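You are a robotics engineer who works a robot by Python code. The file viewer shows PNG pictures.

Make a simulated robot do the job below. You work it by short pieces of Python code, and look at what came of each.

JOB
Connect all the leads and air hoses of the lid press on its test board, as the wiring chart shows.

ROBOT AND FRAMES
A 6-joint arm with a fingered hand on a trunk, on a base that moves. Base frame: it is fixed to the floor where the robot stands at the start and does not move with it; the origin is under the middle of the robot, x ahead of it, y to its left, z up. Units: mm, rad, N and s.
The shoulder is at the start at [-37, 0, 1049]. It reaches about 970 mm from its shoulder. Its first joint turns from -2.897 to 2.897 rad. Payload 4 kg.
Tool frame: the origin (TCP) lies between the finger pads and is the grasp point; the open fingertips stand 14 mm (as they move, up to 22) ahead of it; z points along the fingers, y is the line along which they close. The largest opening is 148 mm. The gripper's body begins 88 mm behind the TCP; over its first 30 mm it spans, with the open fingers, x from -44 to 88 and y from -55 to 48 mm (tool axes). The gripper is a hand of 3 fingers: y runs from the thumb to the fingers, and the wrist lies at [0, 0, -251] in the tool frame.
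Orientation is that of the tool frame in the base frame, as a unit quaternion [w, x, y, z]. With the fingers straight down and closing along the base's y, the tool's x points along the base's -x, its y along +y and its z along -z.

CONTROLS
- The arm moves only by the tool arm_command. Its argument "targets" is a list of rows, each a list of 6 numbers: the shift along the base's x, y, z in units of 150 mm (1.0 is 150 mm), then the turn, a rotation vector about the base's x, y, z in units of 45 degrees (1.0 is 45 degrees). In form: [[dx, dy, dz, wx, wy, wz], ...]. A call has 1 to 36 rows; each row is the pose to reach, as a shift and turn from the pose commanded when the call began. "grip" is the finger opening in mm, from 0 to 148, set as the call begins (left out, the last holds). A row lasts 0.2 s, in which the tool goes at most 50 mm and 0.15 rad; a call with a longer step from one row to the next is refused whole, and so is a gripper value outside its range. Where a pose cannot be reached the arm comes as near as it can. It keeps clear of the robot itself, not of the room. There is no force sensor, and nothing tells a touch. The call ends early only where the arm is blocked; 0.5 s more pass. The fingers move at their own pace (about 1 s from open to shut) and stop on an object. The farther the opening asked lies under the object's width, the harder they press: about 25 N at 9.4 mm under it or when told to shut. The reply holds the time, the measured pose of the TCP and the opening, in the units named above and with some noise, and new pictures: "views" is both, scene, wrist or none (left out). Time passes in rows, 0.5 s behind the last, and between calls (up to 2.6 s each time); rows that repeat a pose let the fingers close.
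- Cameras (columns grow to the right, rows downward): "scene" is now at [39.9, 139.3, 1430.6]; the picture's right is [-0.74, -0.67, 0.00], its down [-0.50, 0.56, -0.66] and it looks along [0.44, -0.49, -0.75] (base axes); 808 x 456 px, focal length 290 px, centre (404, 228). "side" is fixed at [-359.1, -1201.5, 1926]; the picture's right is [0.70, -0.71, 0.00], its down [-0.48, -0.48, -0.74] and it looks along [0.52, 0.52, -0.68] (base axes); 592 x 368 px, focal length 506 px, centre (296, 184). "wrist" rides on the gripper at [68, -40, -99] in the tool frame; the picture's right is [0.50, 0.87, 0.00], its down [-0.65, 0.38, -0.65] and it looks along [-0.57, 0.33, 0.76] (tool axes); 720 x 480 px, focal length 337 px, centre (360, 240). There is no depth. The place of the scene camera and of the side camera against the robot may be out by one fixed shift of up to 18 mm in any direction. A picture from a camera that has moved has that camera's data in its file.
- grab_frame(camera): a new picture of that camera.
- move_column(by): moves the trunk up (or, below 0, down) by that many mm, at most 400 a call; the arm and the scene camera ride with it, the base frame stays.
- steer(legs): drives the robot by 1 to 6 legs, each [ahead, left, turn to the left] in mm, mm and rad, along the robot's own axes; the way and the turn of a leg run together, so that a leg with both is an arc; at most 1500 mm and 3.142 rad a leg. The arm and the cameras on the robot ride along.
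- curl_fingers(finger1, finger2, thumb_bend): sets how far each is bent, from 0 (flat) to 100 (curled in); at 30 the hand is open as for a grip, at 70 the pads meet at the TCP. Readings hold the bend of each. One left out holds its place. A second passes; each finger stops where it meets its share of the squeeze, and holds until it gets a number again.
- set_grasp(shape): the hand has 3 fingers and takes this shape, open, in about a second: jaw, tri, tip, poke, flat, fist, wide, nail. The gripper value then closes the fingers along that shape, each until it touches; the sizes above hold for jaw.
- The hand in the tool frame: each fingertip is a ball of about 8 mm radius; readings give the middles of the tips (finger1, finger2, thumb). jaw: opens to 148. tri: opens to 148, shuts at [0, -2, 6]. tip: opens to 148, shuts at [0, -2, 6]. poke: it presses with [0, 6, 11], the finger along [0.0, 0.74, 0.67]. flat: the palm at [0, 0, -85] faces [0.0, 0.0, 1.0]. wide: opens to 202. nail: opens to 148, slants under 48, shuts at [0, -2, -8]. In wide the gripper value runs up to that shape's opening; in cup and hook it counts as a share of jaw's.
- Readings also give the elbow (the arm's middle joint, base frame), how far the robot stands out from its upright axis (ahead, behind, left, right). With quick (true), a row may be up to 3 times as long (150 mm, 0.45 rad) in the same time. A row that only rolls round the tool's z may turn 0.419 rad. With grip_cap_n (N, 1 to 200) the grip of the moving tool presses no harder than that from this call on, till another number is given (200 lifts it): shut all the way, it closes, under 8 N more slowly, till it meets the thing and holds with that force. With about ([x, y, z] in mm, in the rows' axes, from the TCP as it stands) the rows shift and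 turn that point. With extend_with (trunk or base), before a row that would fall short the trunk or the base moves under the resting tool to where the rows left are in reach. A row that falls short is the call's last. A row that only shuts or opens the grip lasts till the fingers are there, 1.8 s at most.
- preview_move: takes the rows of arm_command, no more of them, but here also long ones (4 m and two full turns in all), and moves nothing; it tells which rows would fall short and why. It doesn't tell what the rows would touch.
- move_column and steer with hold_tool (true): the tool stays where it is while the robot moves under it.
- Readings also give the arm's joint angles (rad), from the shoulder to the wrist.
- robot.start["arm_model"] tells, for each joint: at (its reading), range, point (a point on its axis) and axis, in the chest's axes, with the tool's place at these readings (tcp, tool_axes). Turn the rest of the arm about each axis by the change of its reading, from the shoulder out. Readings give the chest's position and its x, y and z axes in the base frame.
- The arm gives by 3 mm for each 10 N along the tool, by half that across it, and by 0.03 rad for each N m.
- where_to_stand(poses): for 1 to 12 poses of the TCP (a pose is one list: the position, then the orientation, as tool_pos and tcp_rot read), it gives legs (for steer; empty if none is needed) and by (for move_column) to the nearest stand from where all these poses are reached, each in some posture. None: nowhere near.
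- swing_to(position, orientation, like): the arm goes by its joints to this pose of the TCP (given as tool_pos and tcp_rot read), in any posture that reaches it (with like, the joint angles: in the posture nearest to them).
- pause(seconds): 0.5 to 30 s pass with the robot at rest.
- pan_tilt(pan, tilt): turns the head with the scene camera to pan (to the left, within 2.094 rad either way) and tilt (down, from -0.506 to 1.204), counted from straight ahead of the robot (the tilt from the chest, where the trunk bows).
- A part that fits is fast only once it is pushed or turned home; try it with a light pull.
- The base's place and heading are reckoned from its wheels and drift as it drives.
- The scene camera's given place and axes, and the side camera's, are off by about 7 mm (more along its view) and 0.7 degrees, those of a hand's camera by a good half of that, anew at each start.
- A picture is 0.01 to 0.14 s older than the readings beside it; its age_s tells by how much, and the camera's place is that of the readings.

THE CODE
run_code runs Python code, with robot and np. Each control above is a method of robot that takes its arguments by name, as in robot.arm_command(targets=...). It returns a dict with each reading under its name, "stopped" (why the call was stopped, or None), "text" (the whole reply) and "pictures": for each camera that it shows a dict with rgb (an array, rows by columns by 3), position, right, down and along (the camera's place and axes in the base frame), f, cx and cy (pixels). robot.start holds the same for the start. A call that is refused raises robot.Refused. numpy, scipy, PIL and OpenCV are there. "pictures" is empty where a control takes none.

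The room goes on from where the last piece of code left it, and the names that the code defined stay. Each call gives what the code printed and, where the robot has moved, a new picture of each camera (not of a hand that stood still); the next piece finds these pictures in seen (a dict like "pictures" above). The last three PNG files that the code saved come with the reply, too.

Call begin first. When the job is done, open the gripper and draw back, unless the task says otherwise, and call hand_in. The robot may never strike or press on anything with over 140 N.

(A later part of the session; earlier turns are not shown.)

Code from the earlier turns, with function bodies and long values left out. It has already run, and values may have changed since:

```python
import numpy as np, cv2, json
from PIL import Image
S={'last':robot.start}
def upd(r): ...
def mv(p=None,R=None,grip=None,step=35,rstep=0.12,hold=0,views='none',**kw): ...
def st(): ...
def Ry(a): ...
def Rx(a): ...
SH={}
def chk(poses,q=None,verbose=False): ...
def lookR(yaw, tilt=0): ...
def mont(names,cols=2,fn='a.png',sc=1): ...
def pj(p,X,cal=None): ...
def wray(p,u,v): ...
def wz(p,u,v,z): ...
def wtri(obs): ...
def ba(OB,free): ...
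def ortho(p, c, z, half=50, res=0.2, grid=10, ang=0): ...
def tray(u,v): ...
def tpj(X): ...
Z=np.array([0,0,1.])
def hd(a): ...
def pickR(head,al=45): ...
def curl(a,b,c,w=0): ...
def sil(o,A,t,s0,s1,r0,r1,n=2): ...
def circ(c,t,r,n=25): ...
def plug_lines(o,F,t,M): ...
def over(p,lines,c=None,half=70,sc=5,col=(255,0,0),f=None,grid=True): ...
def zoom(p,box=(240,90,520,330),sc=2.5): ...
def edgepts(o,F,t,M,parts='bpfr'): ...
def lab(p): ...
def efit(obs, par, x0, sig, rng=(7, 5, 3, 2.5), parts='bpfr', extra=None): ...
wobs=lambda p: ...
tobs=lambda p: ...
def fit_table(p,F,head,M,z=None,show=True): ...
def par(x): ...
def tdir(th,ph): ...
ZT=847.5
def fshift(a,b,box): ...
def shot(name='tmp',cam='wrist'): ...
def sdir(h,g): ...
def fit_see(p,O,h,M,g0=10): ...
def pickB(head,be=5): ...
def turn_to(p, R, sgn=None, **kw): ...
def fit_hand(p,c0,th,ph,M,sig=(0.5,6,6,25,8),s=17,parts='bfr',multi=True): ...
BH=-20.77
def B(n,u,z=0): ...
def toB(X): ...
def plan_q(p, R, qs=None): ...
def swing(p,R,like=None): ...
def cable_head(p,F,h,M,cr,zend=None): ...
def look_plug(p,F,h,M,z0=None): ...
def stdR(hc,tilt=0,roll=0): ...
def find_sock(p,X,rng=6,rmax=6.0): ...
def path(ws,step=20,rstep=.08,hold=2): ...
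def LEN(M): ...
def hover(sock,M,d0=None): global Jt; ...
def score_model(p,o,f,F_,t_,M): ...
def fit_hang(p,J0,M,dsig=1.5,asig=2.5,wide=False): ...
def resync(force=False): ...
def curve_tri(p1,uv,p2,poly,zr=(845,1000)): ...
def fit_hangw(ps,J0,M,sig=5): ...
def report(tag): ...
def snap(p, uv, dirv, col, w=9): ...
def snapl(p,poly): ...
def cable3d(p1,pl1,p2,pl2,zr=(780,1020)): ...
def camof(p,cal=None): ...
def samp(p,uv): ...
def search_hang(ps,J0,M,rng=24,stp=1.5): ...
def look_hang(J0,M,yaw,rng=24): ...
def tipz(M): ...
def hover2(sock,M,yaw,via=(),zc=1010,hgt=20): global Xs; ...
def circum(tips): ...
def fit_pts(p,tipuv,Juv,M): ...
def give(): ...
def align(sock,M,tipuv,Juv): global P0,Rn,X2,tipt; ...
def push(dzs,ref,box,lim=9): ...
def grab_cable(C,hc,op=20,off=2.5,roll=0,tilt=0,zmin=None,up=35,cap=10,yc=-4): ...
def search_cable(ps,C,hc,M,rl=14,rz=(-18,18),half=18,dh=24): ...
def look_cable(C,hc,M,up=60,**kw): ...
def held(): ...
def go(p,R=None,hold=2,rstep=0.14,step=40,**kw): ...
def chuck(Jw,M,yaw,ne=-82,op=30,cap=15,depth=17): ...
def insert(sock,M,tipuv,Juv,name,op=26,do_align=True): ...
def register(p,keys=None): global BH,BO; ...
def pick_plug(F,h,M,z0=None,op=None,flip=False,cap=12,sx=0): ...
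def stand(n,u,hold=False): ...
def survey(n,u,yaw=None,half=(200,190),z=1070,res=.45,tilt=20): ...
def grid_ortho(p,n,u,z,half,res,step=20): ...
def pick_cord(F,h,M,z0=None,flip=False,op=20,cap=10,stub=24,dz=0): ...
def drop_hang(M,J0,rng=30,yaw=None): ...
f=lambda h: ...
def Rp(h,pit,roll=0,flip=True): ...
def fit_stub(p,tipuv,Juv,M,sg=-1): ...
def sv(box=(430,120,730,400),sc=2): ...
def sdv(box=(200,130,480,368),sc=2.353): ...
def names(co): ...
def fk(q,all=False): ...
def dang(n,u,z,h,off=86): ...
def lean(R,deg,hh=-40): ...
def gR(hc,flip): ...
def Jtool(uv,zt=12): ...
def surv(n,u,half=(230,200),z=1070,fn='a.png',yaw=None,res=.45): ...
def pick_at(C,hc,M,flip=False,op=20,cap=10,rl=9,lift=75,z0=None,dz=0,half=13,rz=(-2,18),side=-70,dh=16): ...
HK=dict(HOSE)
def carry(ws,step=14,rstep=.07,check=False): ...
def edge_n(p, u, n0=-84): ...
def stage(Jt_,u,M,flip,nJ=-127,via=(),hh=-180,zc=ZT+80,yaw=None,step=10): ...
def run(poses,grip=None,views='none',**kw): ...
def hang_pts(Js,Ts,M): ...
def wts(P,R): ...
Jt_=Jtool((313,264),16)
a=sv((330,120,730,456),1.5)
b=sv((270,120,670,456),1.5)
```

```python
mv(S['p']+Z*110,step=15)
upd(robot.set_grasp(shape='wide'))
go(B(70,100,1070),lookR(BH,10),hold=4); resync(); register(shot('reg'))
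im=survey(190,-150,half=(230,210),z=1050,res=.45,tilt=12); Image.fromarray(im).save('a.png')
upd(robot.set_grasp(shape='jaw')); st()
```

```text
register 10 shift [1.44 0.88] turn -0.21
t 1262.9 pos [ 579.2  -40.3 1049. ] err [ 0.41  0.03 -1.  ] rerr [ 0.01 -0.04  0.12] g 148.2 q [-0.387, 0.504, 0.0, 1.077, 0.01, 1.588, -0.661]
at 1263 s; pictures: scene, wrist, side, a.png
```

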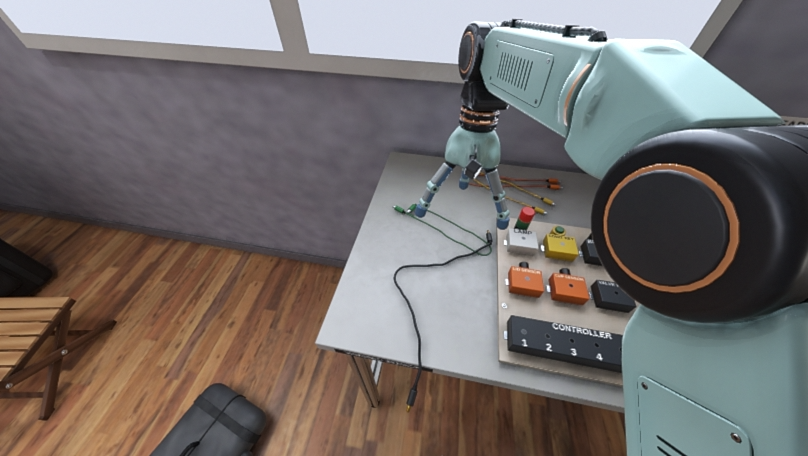

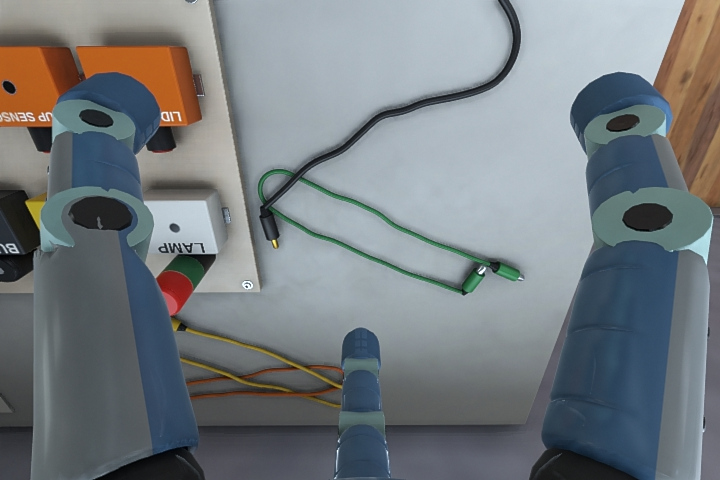

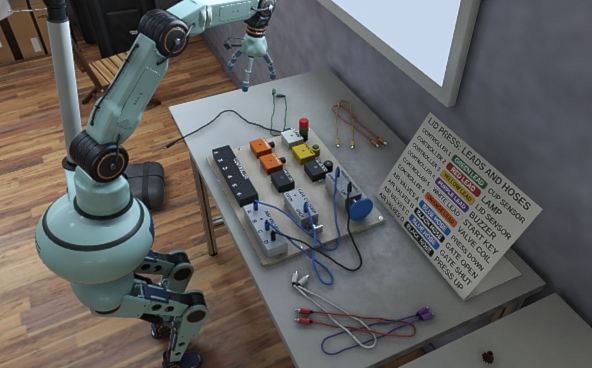

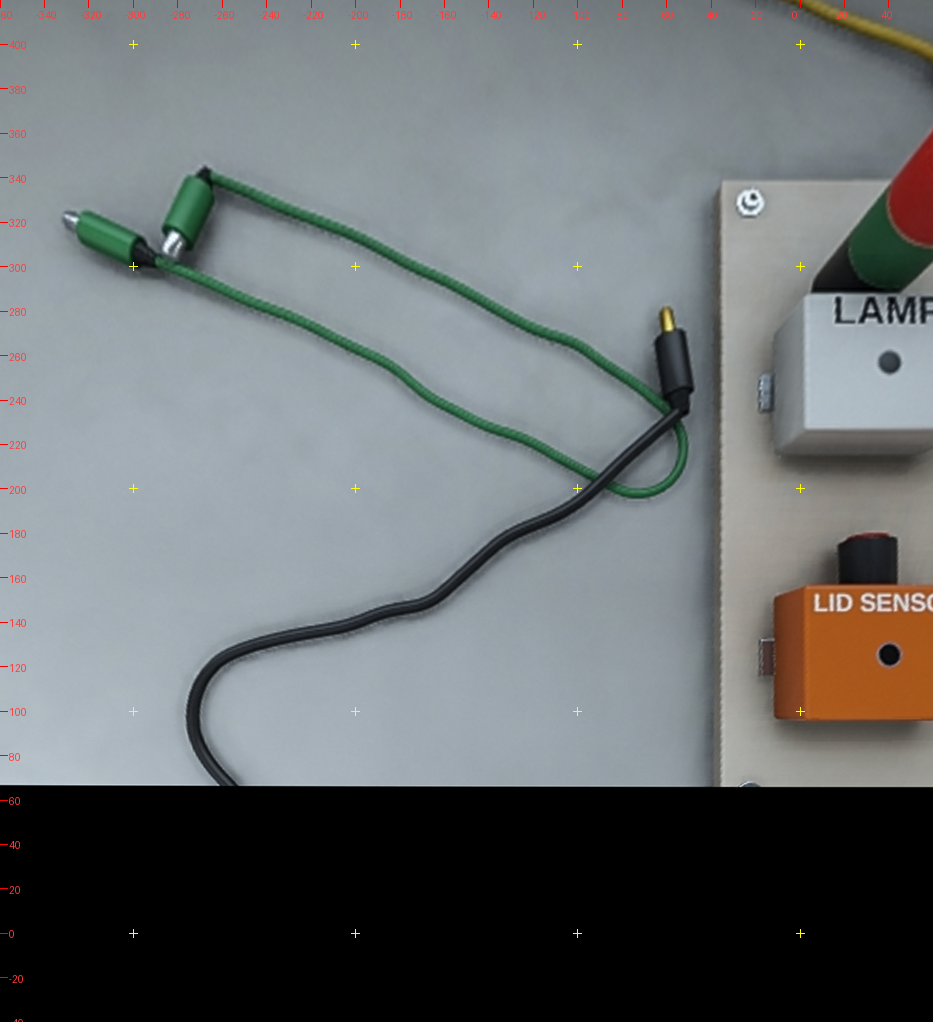

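```python
stand(-322,135)
hc=pick_at(B(186,-112),BH-62,HK,flip=True,dz=-0.6,rz=(-1,8),lift=110,half=11); st()
```

```text
stand [-320.46  135.16    0.  ] -0.367
cable [ 187.77 -112.94  850.  ] head-BH -62 slope 0 score 58
[[6.7, 5.7, 7.4], [-3.0, 5.0, 5.2], [0.1, -10.2, 7.1]]
tip radii [ 8.8   6.26 10.2 ]
t 1280.2 pos [593.7 -84.8 956.6] err [-1.63 -0.38 -0.6 ] rerr [-0.16 -0.01 -0.18] g 0.0 q [-0.456, 0.536, 0.0, 1.283, -0.089, 1.161, -0.002]
at 1281 s; pictures: scene, wrist, side, b.png
```

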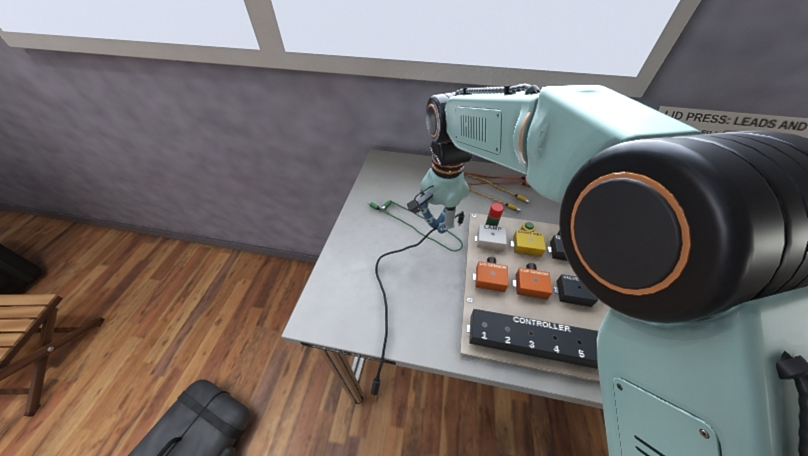

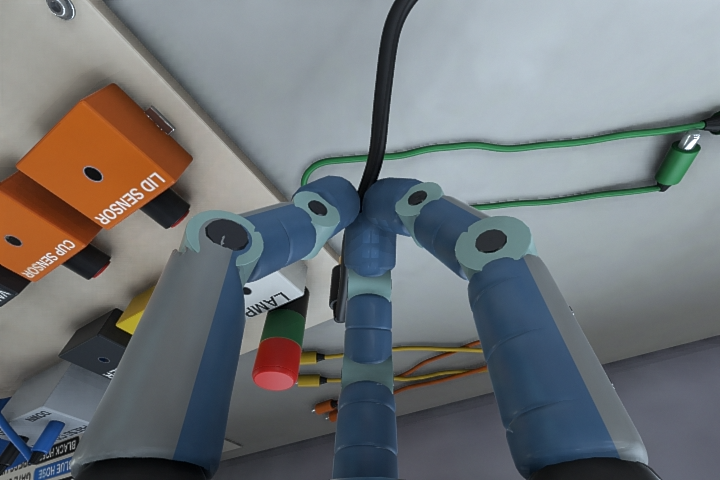

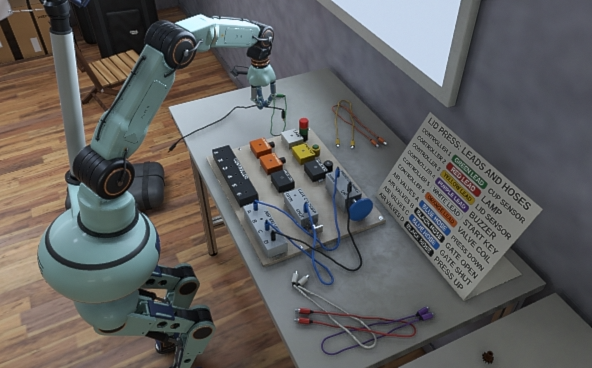

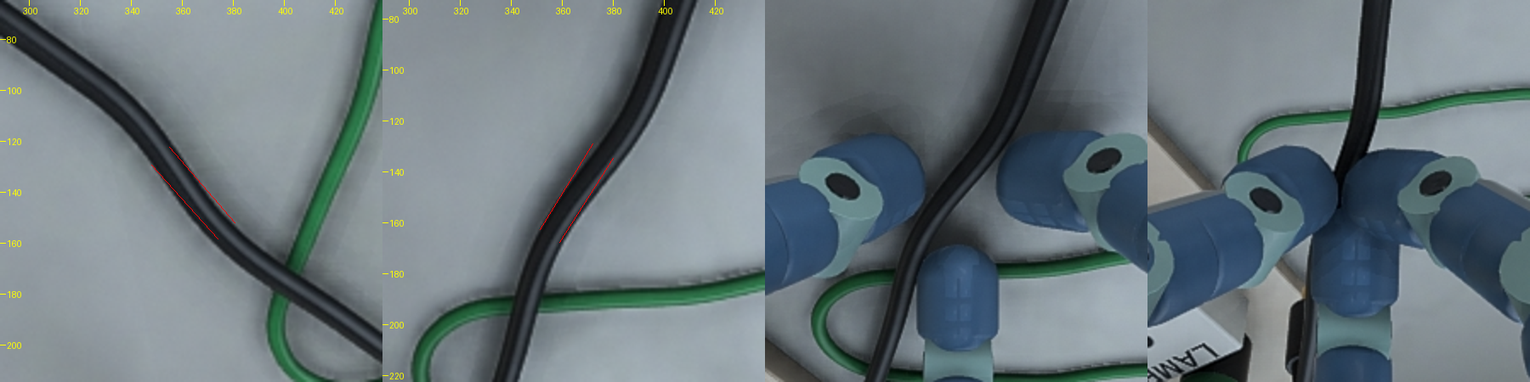

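```python
def Jstub(uv,L):
    zs=np.arange(-10,60,.5); e=[abs(np.linalg.norm(Jtool(uv,z)-[0,-4,11])-L) for z in zs]; return Jtool(uv,zs[int(np.argmin(e))])
Jt_=Jstub((340,318),76); print(Jt_)
ang=np.degrees(np.arctan2(Jt_[1]+4,-Jt_[0])); print(ang)
Jw=stage(Jt_,-108,HK,True,nJ=-134,hh=-180-ang,via=[(B(150,-105,ZT+115),gR(BH-110,True)),(B(60,-110,ZT+110),gR(BH-160-ang,True))],step=12,zc=ZT+95)
```

```text
[-69.81  25.98  15.  ]
23.239282618192767
tip radii [ 8.45  6.69 10.2 ]
J [292.03  30.86 835.96] B [-133.16 -113.23  835.96] lean [ 1.65 -0.73] score [np.float32(20.8), np.float32(12.9)]
edge (np.float64(-84.0), np.float32(37.097427))
at 1310 s; pictures: scene, wrist, side, b.png, a.png
```

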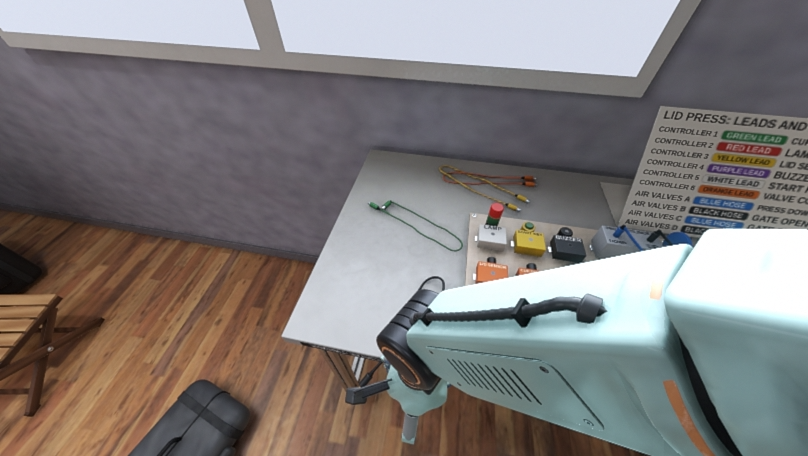

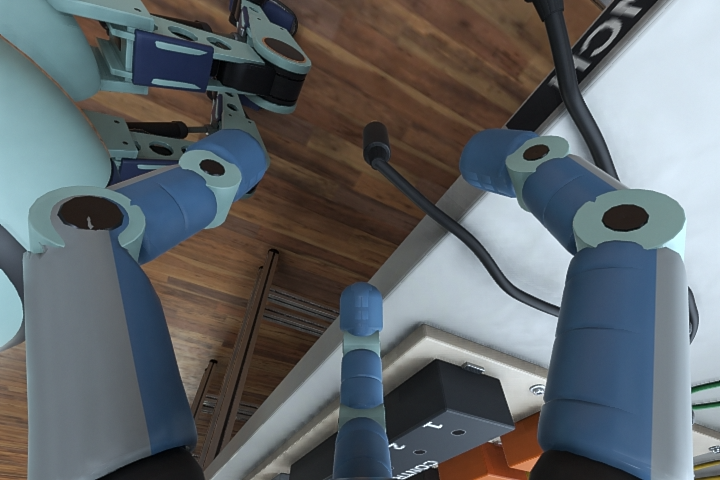

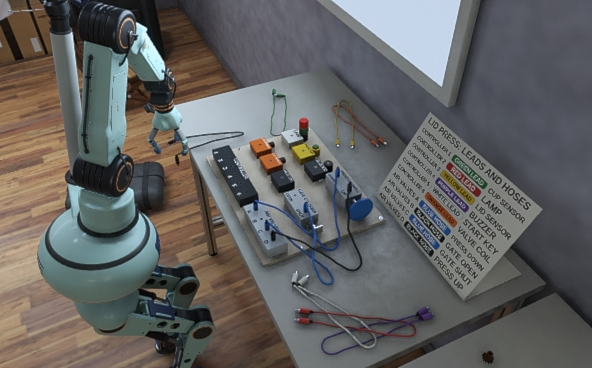

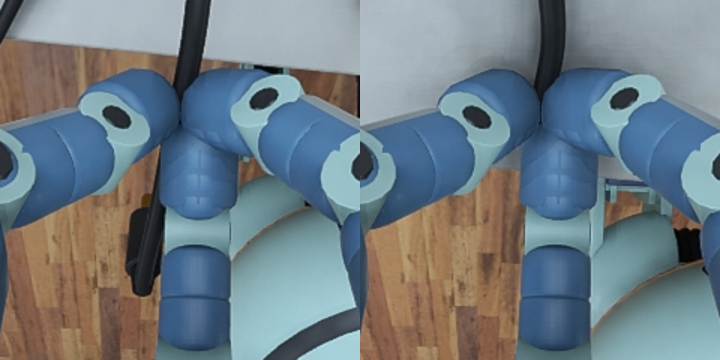

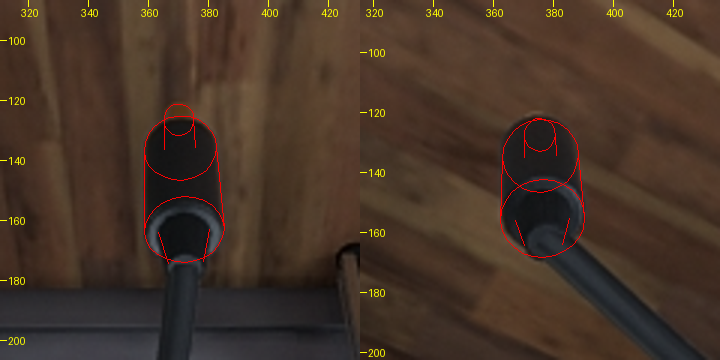

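```python
ims=chuck(Jw+Z*1.0,HK,BH-60,ne=-85); mont(ims,2,'b.png')
im=hover2('open',HK,BH+30,via=[(B(-60,-50,1020),BH-40),(B(50,100,1030),BH),(B(110,230,1020),BH+30)],zc=1010); Image.fromarray(im).save('a.png')
```

```text
dist 48.2 need 33.5
[[10.1, 5.7, 5.2], [-10.5, 5.8, 5.0], [0.3, -12.5, 5.0]] 10.9 centre [-0.23 -0.47]
t 1328.9 pos [ 387.3 -440.8  955.5] err [-0.19 -0.76  0.6 ] rerr [ 0.11 -0.02 -0.11] g 11.3 q [0.339, 0.29, 0.0, 1.703, 0.073, 0.981, -1.944]
[[10.1, 5.7, 5.2], [-10.7, 5.4, 4.6], [0.3, -12.5, 5.0]]
socket vs map [ 1.9 -0.3  0. ] 38
at 1329 s; pictures: scene, wrist, side, b.png, a.png
```

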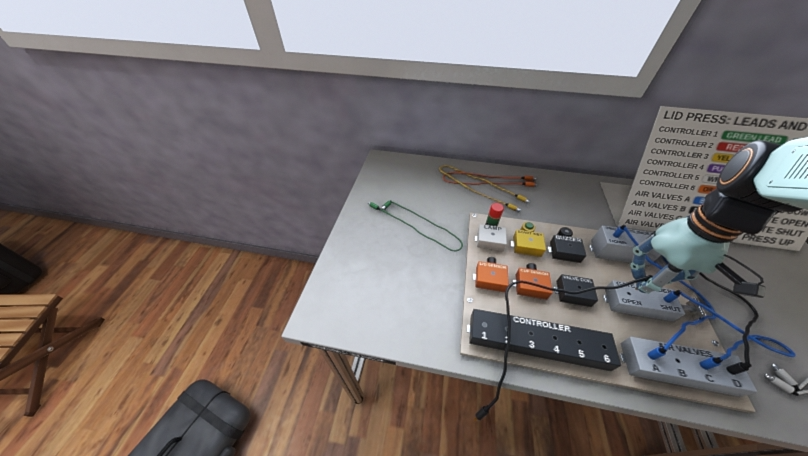

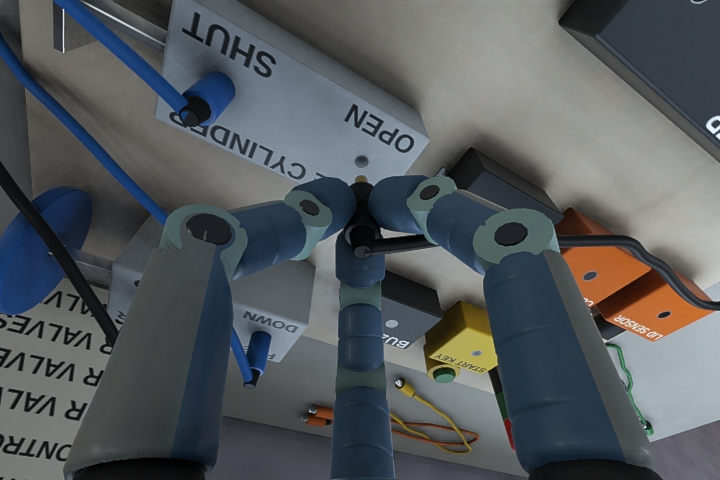

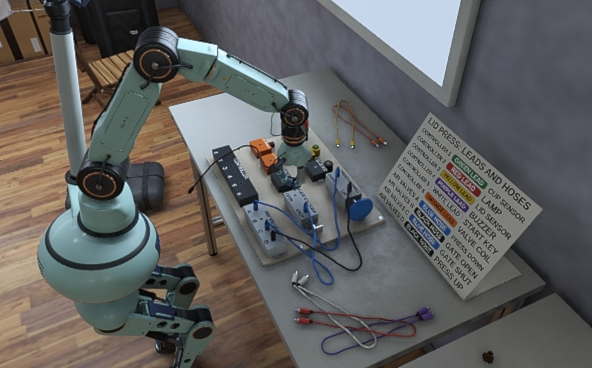

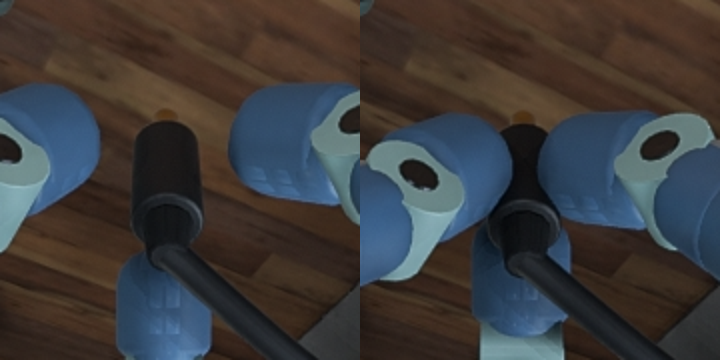

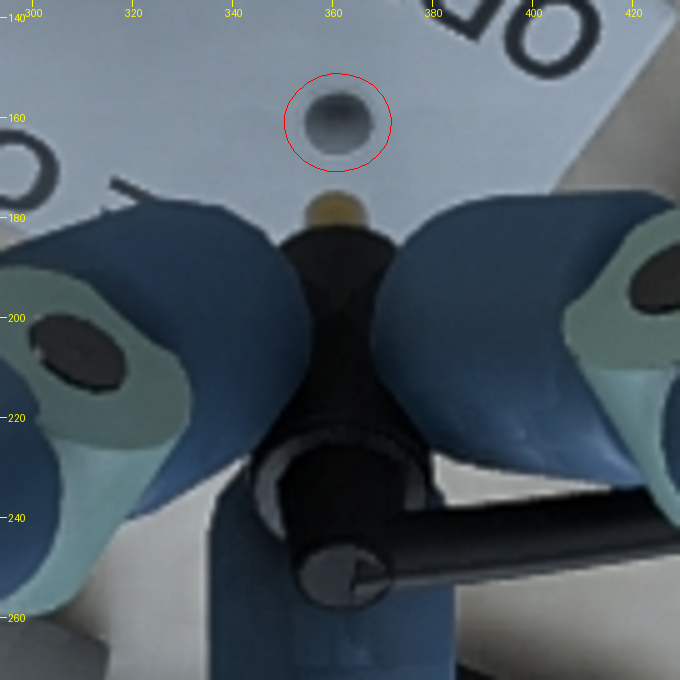

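```python
insert('open',HK,(360.5,180.5),(362,251.5),'black2')
```

```text
chuck [-0.38 -0.78 17.45  1.26  1.53] c0 [-0.21 -0.48] tip [ 0.45 -1.46 38.43] cost 0.1
again [0.3 0.3 0. ] 41
-1:0.1/1.1 -4:-3.3/0.7 -7:-5.0/2.0 -10:-8.1/1.9 -13:-9.5/3.5 -16:-10.4/5.6 -18.5:-14.1/4.4 -21:-14.8/6.2 -23.5:-14.8/8.7 cone [-0.2  4.2] centre [-0.1   0.13]
pull: give -1.0 cone [-0.7  0.9]
seated face vs socket [ 0.79  0.12 -1.47]
{'A': 'blue1', 'down': 'blue1', 'C': 'blue2', 'shut': 'blue2', 'up': 'black1', 'D': 'black1', 'open': 'black2'}
at 1348 s; pictures: scene, wrist, side, a.png
```

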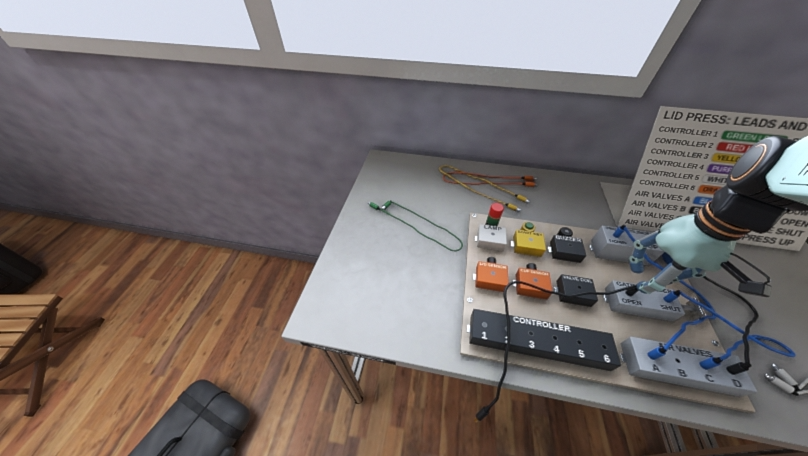

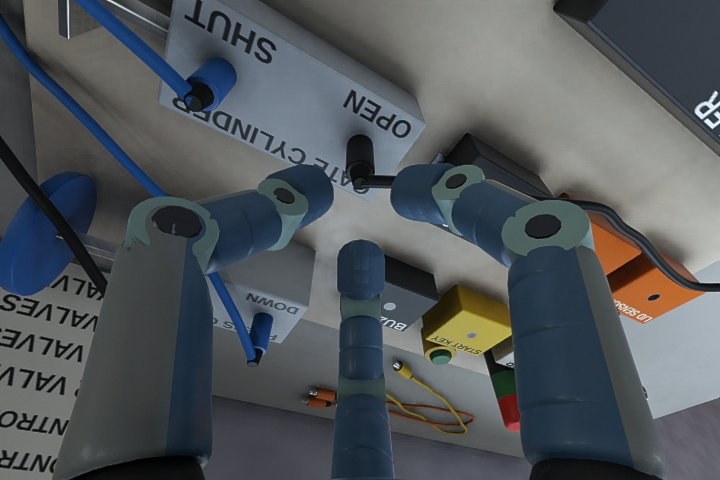

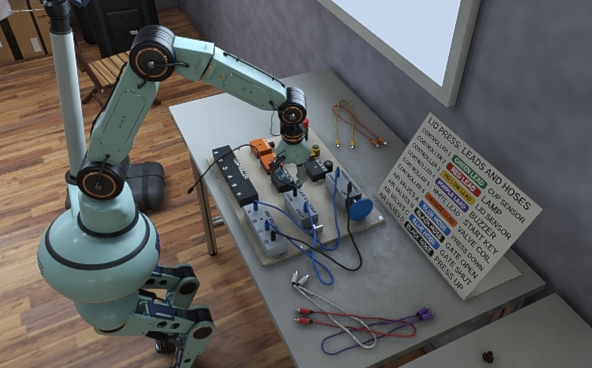

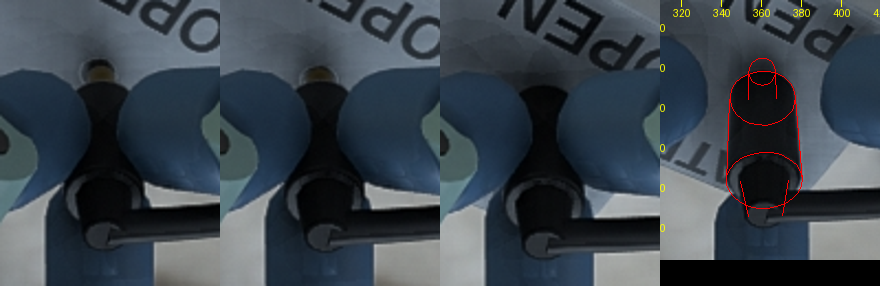

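```python
mv(np.r_[S['p'][:2],1070],step=20)
X,e=wtri([(shot('sc','scene'),484,411),(shot('sd','side'),191,189)]); print(toB(X),e)
go(B(60,130,1080),lookR(BH,10),grip=100)
stand(-335,275); upd(robot.pan_tilt(pan=0.3,tilt=0.95))
upd(robot.set_grasp(shape='wide'))
go(B(70,130,1070),lookR(BH,10),hold=4); resync(); register(shot('reg'))
upd(robot.set_grasp(shape='jaw'))
go(X+Z*130+hd(BH)*20,lookR(BH,0),grip=90)
go(X+Z*70-hd(BH)*5,lookR(BH,0),hold=4); resync(); a=shot('oh1')
go(X+Z*70,lookR(BH-80,0),hold=4); resync(); b=shot('oh2')
mont([over(p_,[np.array([X,X+Z*.1])],half=90,sc=3) for p_ in (a,b)],2); st()
```

```text
[-128.49   24.15  791.82] [[0.1, -2.2], [-1.0, 0.5]]
stand [-332.4   273.42    0.  ] -0.374
register 12 shift [ 0.5  -1.15] turn 0.09
t 1364.9 pos [247.5 -98.7 861.8] err [ 0.54  0.31 -0.02] rerr [-0.05  0.1   0.19] g 89.5 q [-0.838, 0.176, 0.0, 2.328, -0.267, 0.532, 1.403]
at 1366 s; pictures: scene, wrist, side, a.png
```

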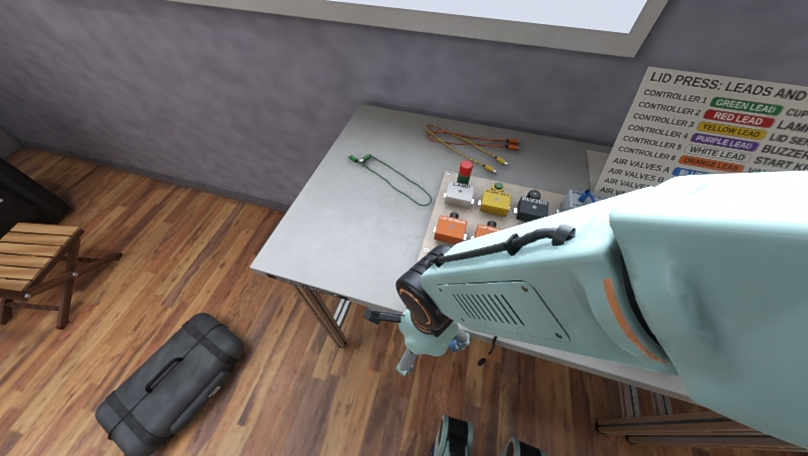

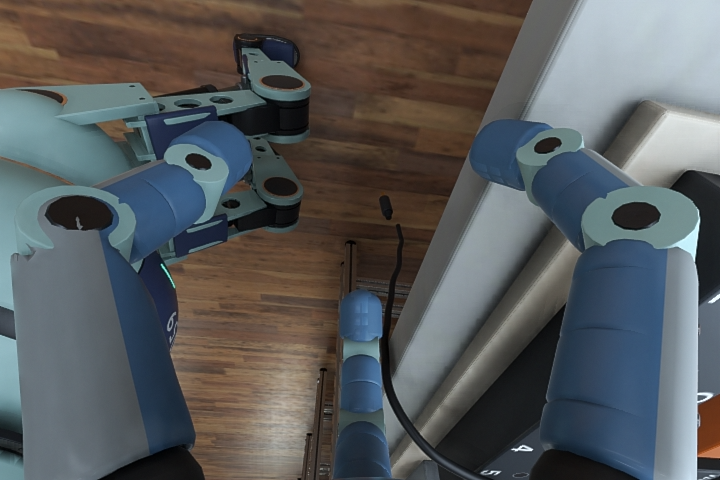

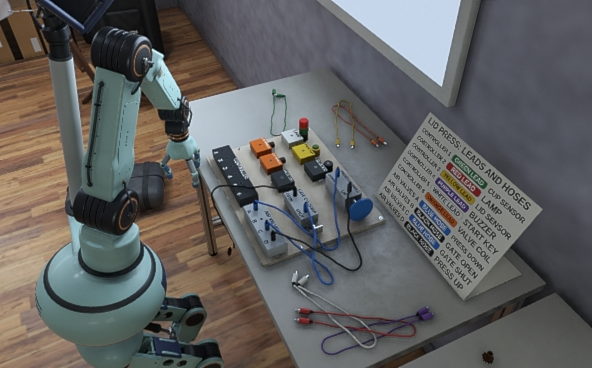

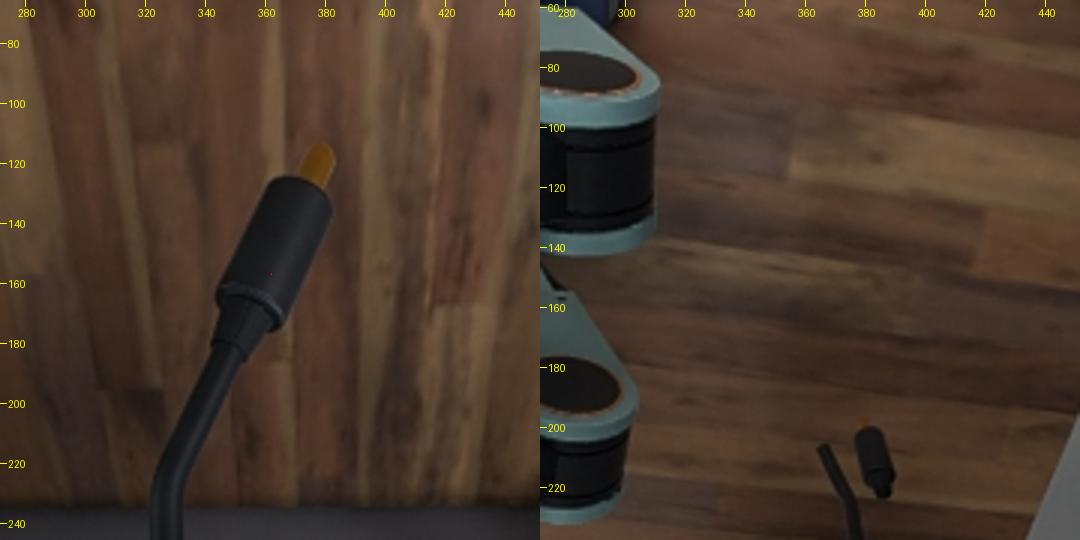

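```python
print(toB(S['p']),[toB(S['p']+S['R']@np.array(t)) for t in S['last']['fingertips']])
mv(S['p']+Z*100,step=12,hold=2); upd(robot.pause(seconds=6))
a=shot('oh1'); upd(robot.pause(seconds=0.7)); b=shot('oh2')
mont([a['rgb'],b['rgb']],2)
```

```text
[-129.21   22.95  861.82] [array([-90.11, -11.66, 856.02]), array([-120.79,   74.97,  856.12]), array([-178.96,    5.27,  855.82])]
at 1378 s; pictures: scene, wrist, side, a.png
```

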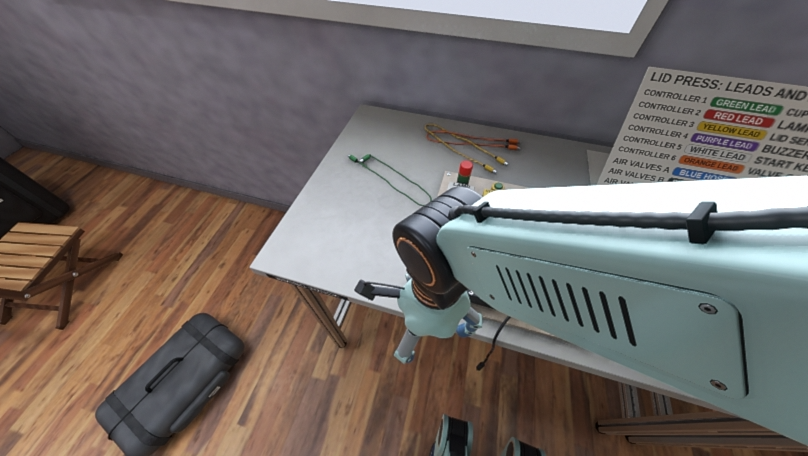

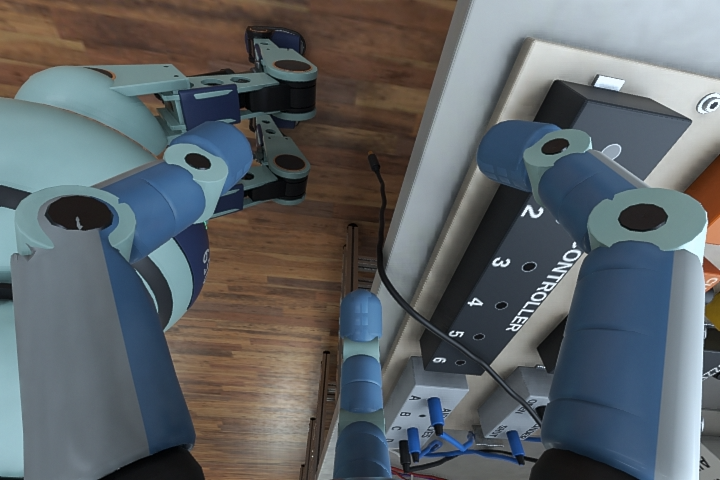

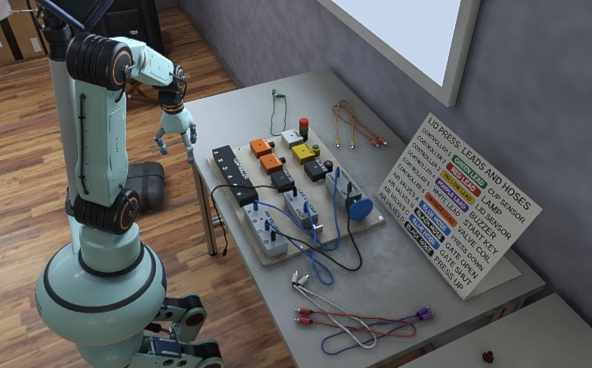

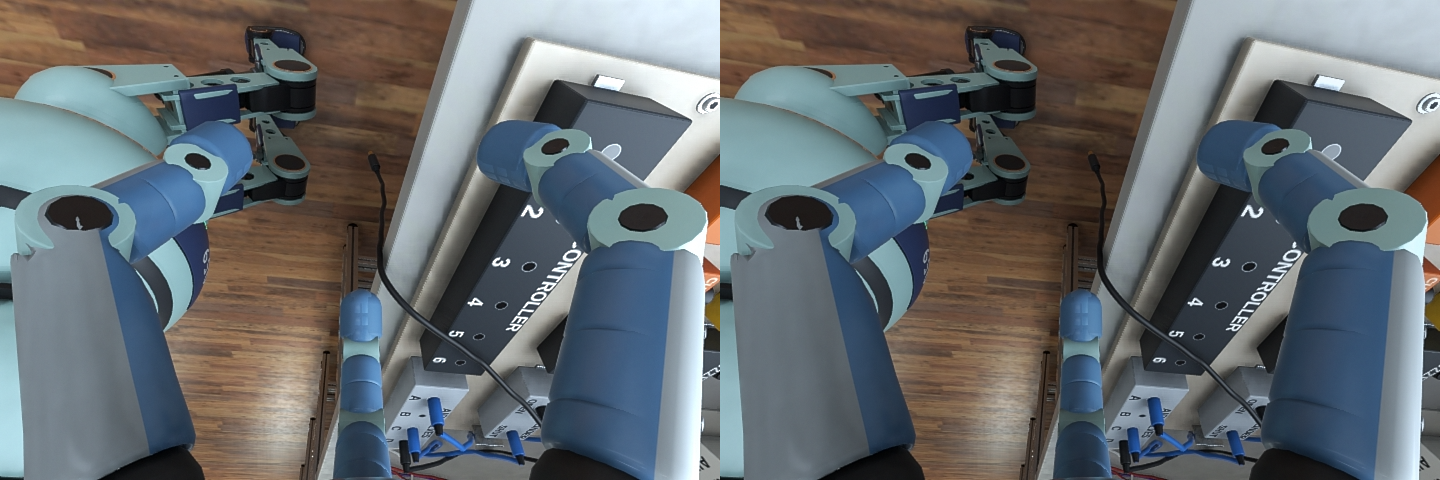

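```python
a=SH['oh2']
for uv,z in (((470,355),897.5),((432,329),893),((400,302),880),((382,270),850)): print(toB(wz(a,*uv,z)))
mv(B(-60,120,1030),step=25)
go(B(-70,170,985),lookR(BH+60,0),grip=120,hold=4); resync(); b=shot('cb')
def trace(pa,uvs,pb,poly):
    poly=np.array(poly,float); out=[]
    for uv in uvs:
        zs=np.arange(600,1000,.5); Xs_=np.array([wz(pa,*uv,z) for z in zs]); q=pj(pb,Xs_)
        A_,B_=poly[:-1],poly[1:]; t=np.clip(((q[:,None]-A_)*(B_-A_)).sum(2)/((B_-A_)**2).sum(1),0,1)
        d=np.linalg.norm(q[:,None]-(A_+t[...,None]*(B_-A_)),axis=2).min(1); k=d.argmin(); out.append(Xs_[k]); print(uv,toB(Xs_[k]),'%.1f'%d[k])
    return out
st()
```

```text
[  0.74 199.39 897.5 ]
[-42.45 172.95 893.  ]
[-72.67 158.3  880.  ]
[-87.4  153.53 850.  ]
t 1383.9 pos [ 248.3 -257.3  985. ] err [-1.23  0.21  0.  ] rerr [ 0.    0.   -0.16] g 118.8 q [-0.38, -0.197, 0.0, 2.283, -0.089, 0.892, -1.665]
at 1384 s; pictures: scene, wrist, side
```

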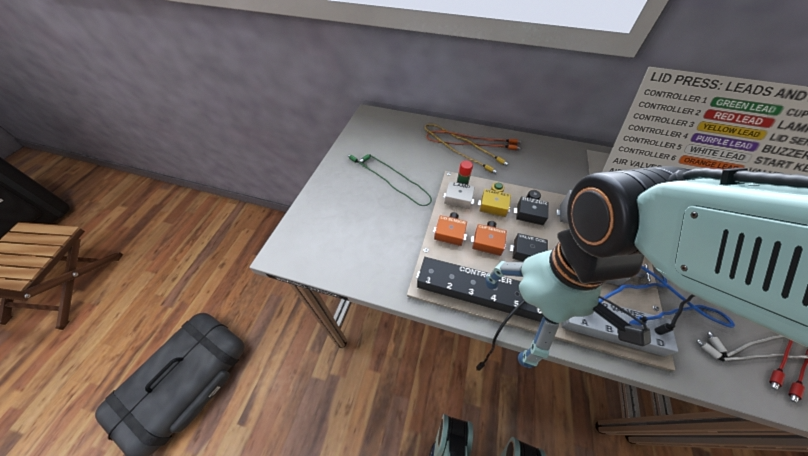

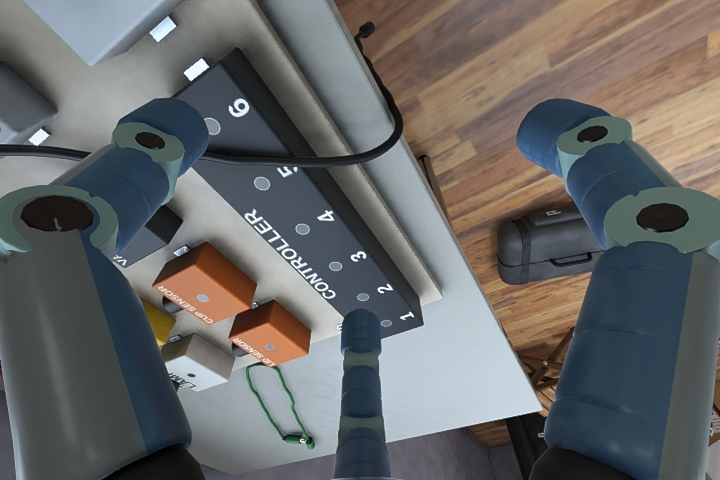

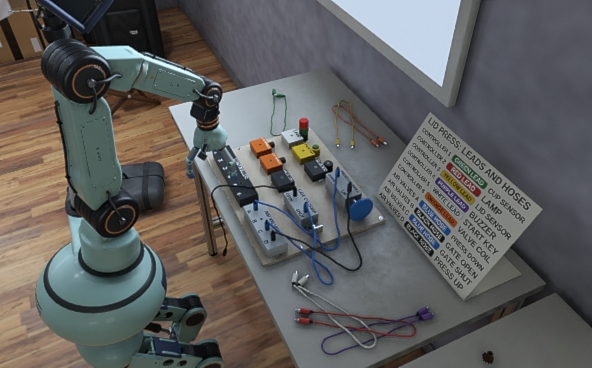

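```python
poly=[(210,157),(250,160),(290,163),(320,163),(350,160),(375,153),(392,141),(400,126),(395,110),(385,95),(374,75),(361,55),(358,38)]
pts=trace(SH['oh2'],[(470,355),(450,341),(432,329),(415,316),(400,302),(388,286),(381,268),(381,240),(384,195),(379,172)],SH['cb'],poly)
```

```text
(470, 355) [ -2.86 193.09 901.5 ] 0.4
(450, 341) [-27.24 175.91 901.  ] 0.4
(432, 329) [-46.15 164.7  899.  ] 0.2
(415, 316) [-62.05 156.71 894.  ] 0.4
(400, 302) [-74.89 151.73 885.5 ] 0.4
(388, 286) [-84.3  149.81 871.5 ] 0.3
(381, 268) [-88.   154.18 847.  ] 0.0
(381, 240) [-77.76 183.37 773.5 ] 0.1
(384, 195) [-71.78 173.85 695.5 ] 0.1
(379, 172) [-75.81 172.91 640.  ] 5.9
at 1384 s; pictures: none, as the robot has not moved
```

```python
def grab(C,hc,pit=0,flip=False,op=20,cap=10,off=0.5,up=40):
    R=Rp(hc,pit,flip=flip); G=np.asarray(C,float)-R@[0,-4,7.5+off]
    go(G+Z*(up+30),R,grip=op,hold=1); mv(G+Z*up,hold=3); resync(); mv(G,R,step=5,hold=2); a=zoom(shot(),(248,90,473,315),2)
    mv(grip=0,hold=4,grip_cap_n=cap); held(); b=zoom(shot(),(248,90,473,315),2); mont([a,b],2,'b.png')
grab(B(-62,156.7,894),BH+155,pit=18,flip=True)
carry([(S['p']+Z*25,Rp(BH+155,10))],step=6); Image.fromarray(zoom(shot(),(180,40,560,400),1.5)).save('a.png'); st()
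```

```text
Traceback (most recent call last):
  File "code151", line 5, in <module>
    grab(B(-62,156.7,894),BH+155,pit=18,flip=True)
    ~~~~^^^^^^^^^^^^^^^^^^^^^^^^^^^^^^^^^^^^^^^^^^
  File "code151", line 3, in grab
    go(G+Z*(up+30),R,grip=op,hold=1); mv(G+Z*up,hold=3); resync(); mv(G,R,step=5,hold=2); a=zoom(shot(),(248,90,473,315),2)
    ~~^^^^^^^^^^^^^^^^^^^^^^^^^^^^^^
  File "code72", line 8, in go
    if c2[0]<0.03 or c2[1]>0.6: raise Exception('bad path %s %s'%(c,c2))
                                ^^^^^^^^^^^^^^^^^^^^^^^^^^^^^^^^^^^^^^^^
Exception: bad path (np.float64(-0.22970913682664085), np.float64(0.11687988411819727), array([-0.63, -0.23,  0.  ,  2.43, -0.59,  0.72, -3.23])) (np.float64(-0.04952213578441533), np.float64(0.20352955493242586), array([-0.63, -0.23,  0.  ,  2.43, -0.59,  0.72,  3.05]))
at 1384 s; pictures: none, as the robot has not moved
```

```python
grab(B(-62,156.7,894),BH+155,pit=18,flip=False)
carry([(S['p']+Z*25,Rp(BH+155,10,flip=False))],step=6); Image.fromarray(zoom(shot(),(180,40,560,400),1.5)).save('a.png'); st()
```

```text
tip radii [11.73 10.35  9.3 ]
tip radii [11.73 10.35  9.3 ]
t 1393.3 pos [ 263.1 -241.5  926. ] err [ 0.18  1.9  -0.61] rerr [-0.    0.28  0.01] g 0.0 q [-0.525, -0.096, 0.0, 2.409, -0.405, 0.613, -0.298]
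at 1393 s; pictures: scene, wrist, side, b.png, a.png
```

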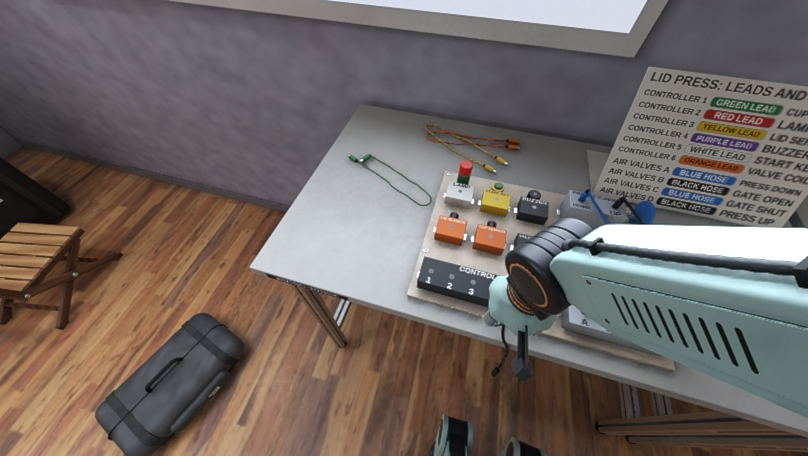

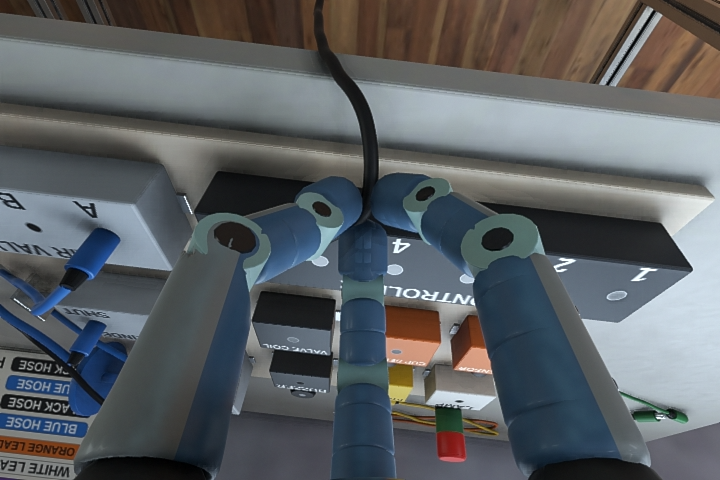

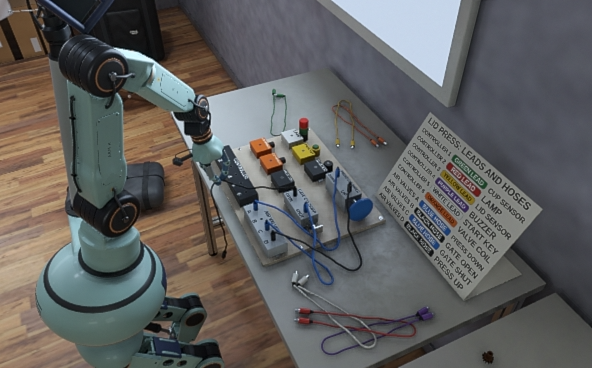

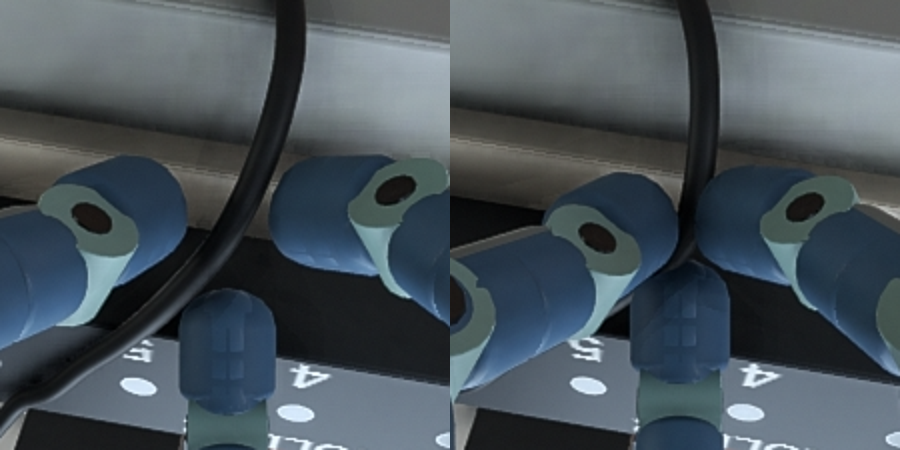

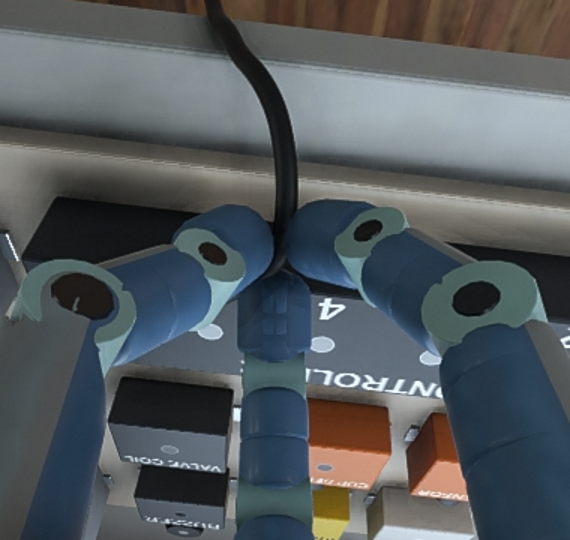

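```python
r_=lambda h:Rp(BH+h,0,flip=False)
carry([(B(0,112,935),r_(155)),(B(70,80,935),r_(150)),(B(140,72,930),r_(145))],step=8)
a=shot('w1'); mont([a['rgb']],1); Image.fromarray(sdv((160,120,340,270),4)).save('b.png'); st()
```

```text
tip radii [11.73  9.89  9.3 ]
t 1399.8 pos [ 480.7 -241.3  929.1] err [-0.   -0.01 -0.9 ] rerr [-0.05 -0.1   0.05] g 0.0 q [-0.401, 0.424, 0.0, 1.56, -0.082, 0.991, -0.525]
at 1401 s; pictures: scene, wrist, side, a.png, b.png
```

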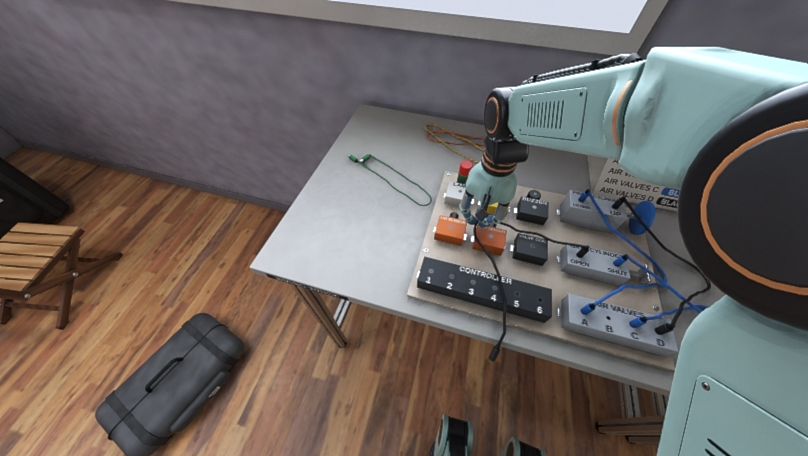

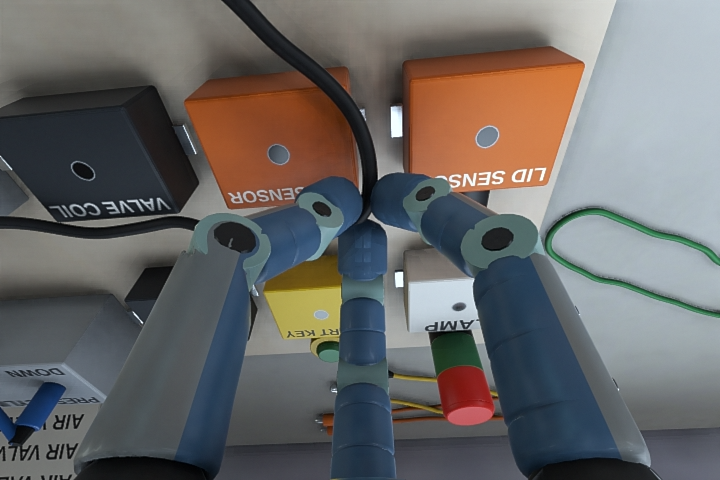

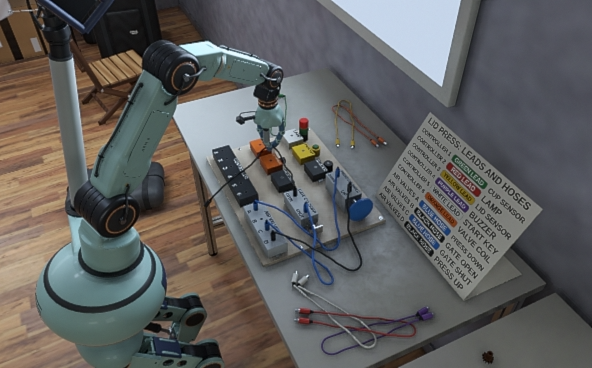

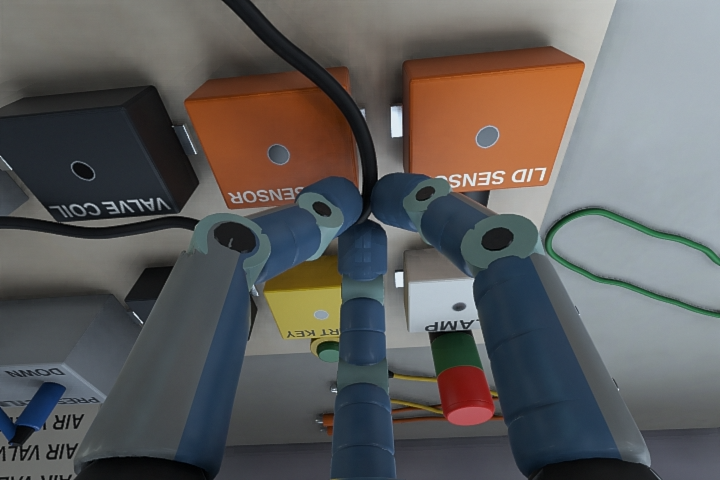

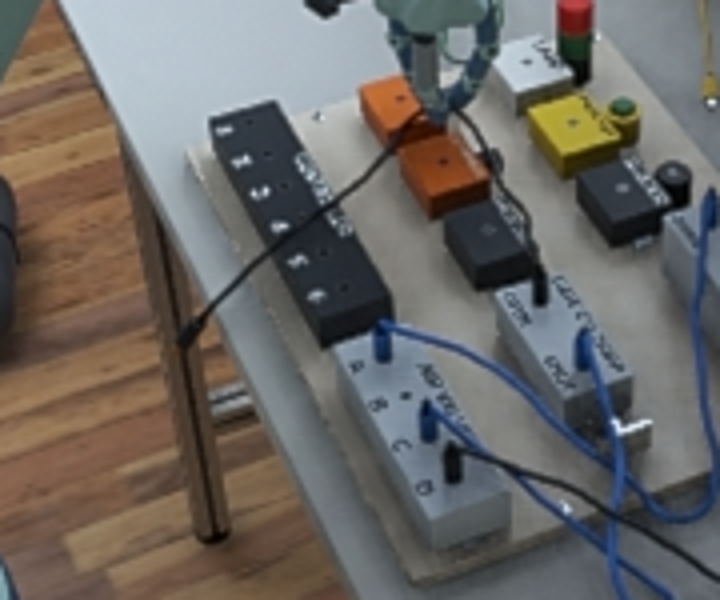

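```python
carry([(B(178,80,922),r_(148))],step=4)
a=zoom(shot('sc','scene'),(450,290,540,380),5); 
mv(B(176,80,912),step=4,hold=2); mv(grip=18,hold=3); mv(grip=30,hold=3); mv(S['p']+Z*90,step=10)
go(B(-50,150,985),lookR(BH+70,0),grip=120,hold=4); resync(); b=shot('cb')
go(B(-80,140,985),lookR(BH-20,0),hold=4); resync(); c=shot('ca')
mont([b['rgb'],c['rgb']],2); Image.fromarray(a).save('b.png')
```

```text
tip radii [11.73  9.89  9.3 ]
at 1416 s; pictures: scene, wrist, side, a.png, b.png
```

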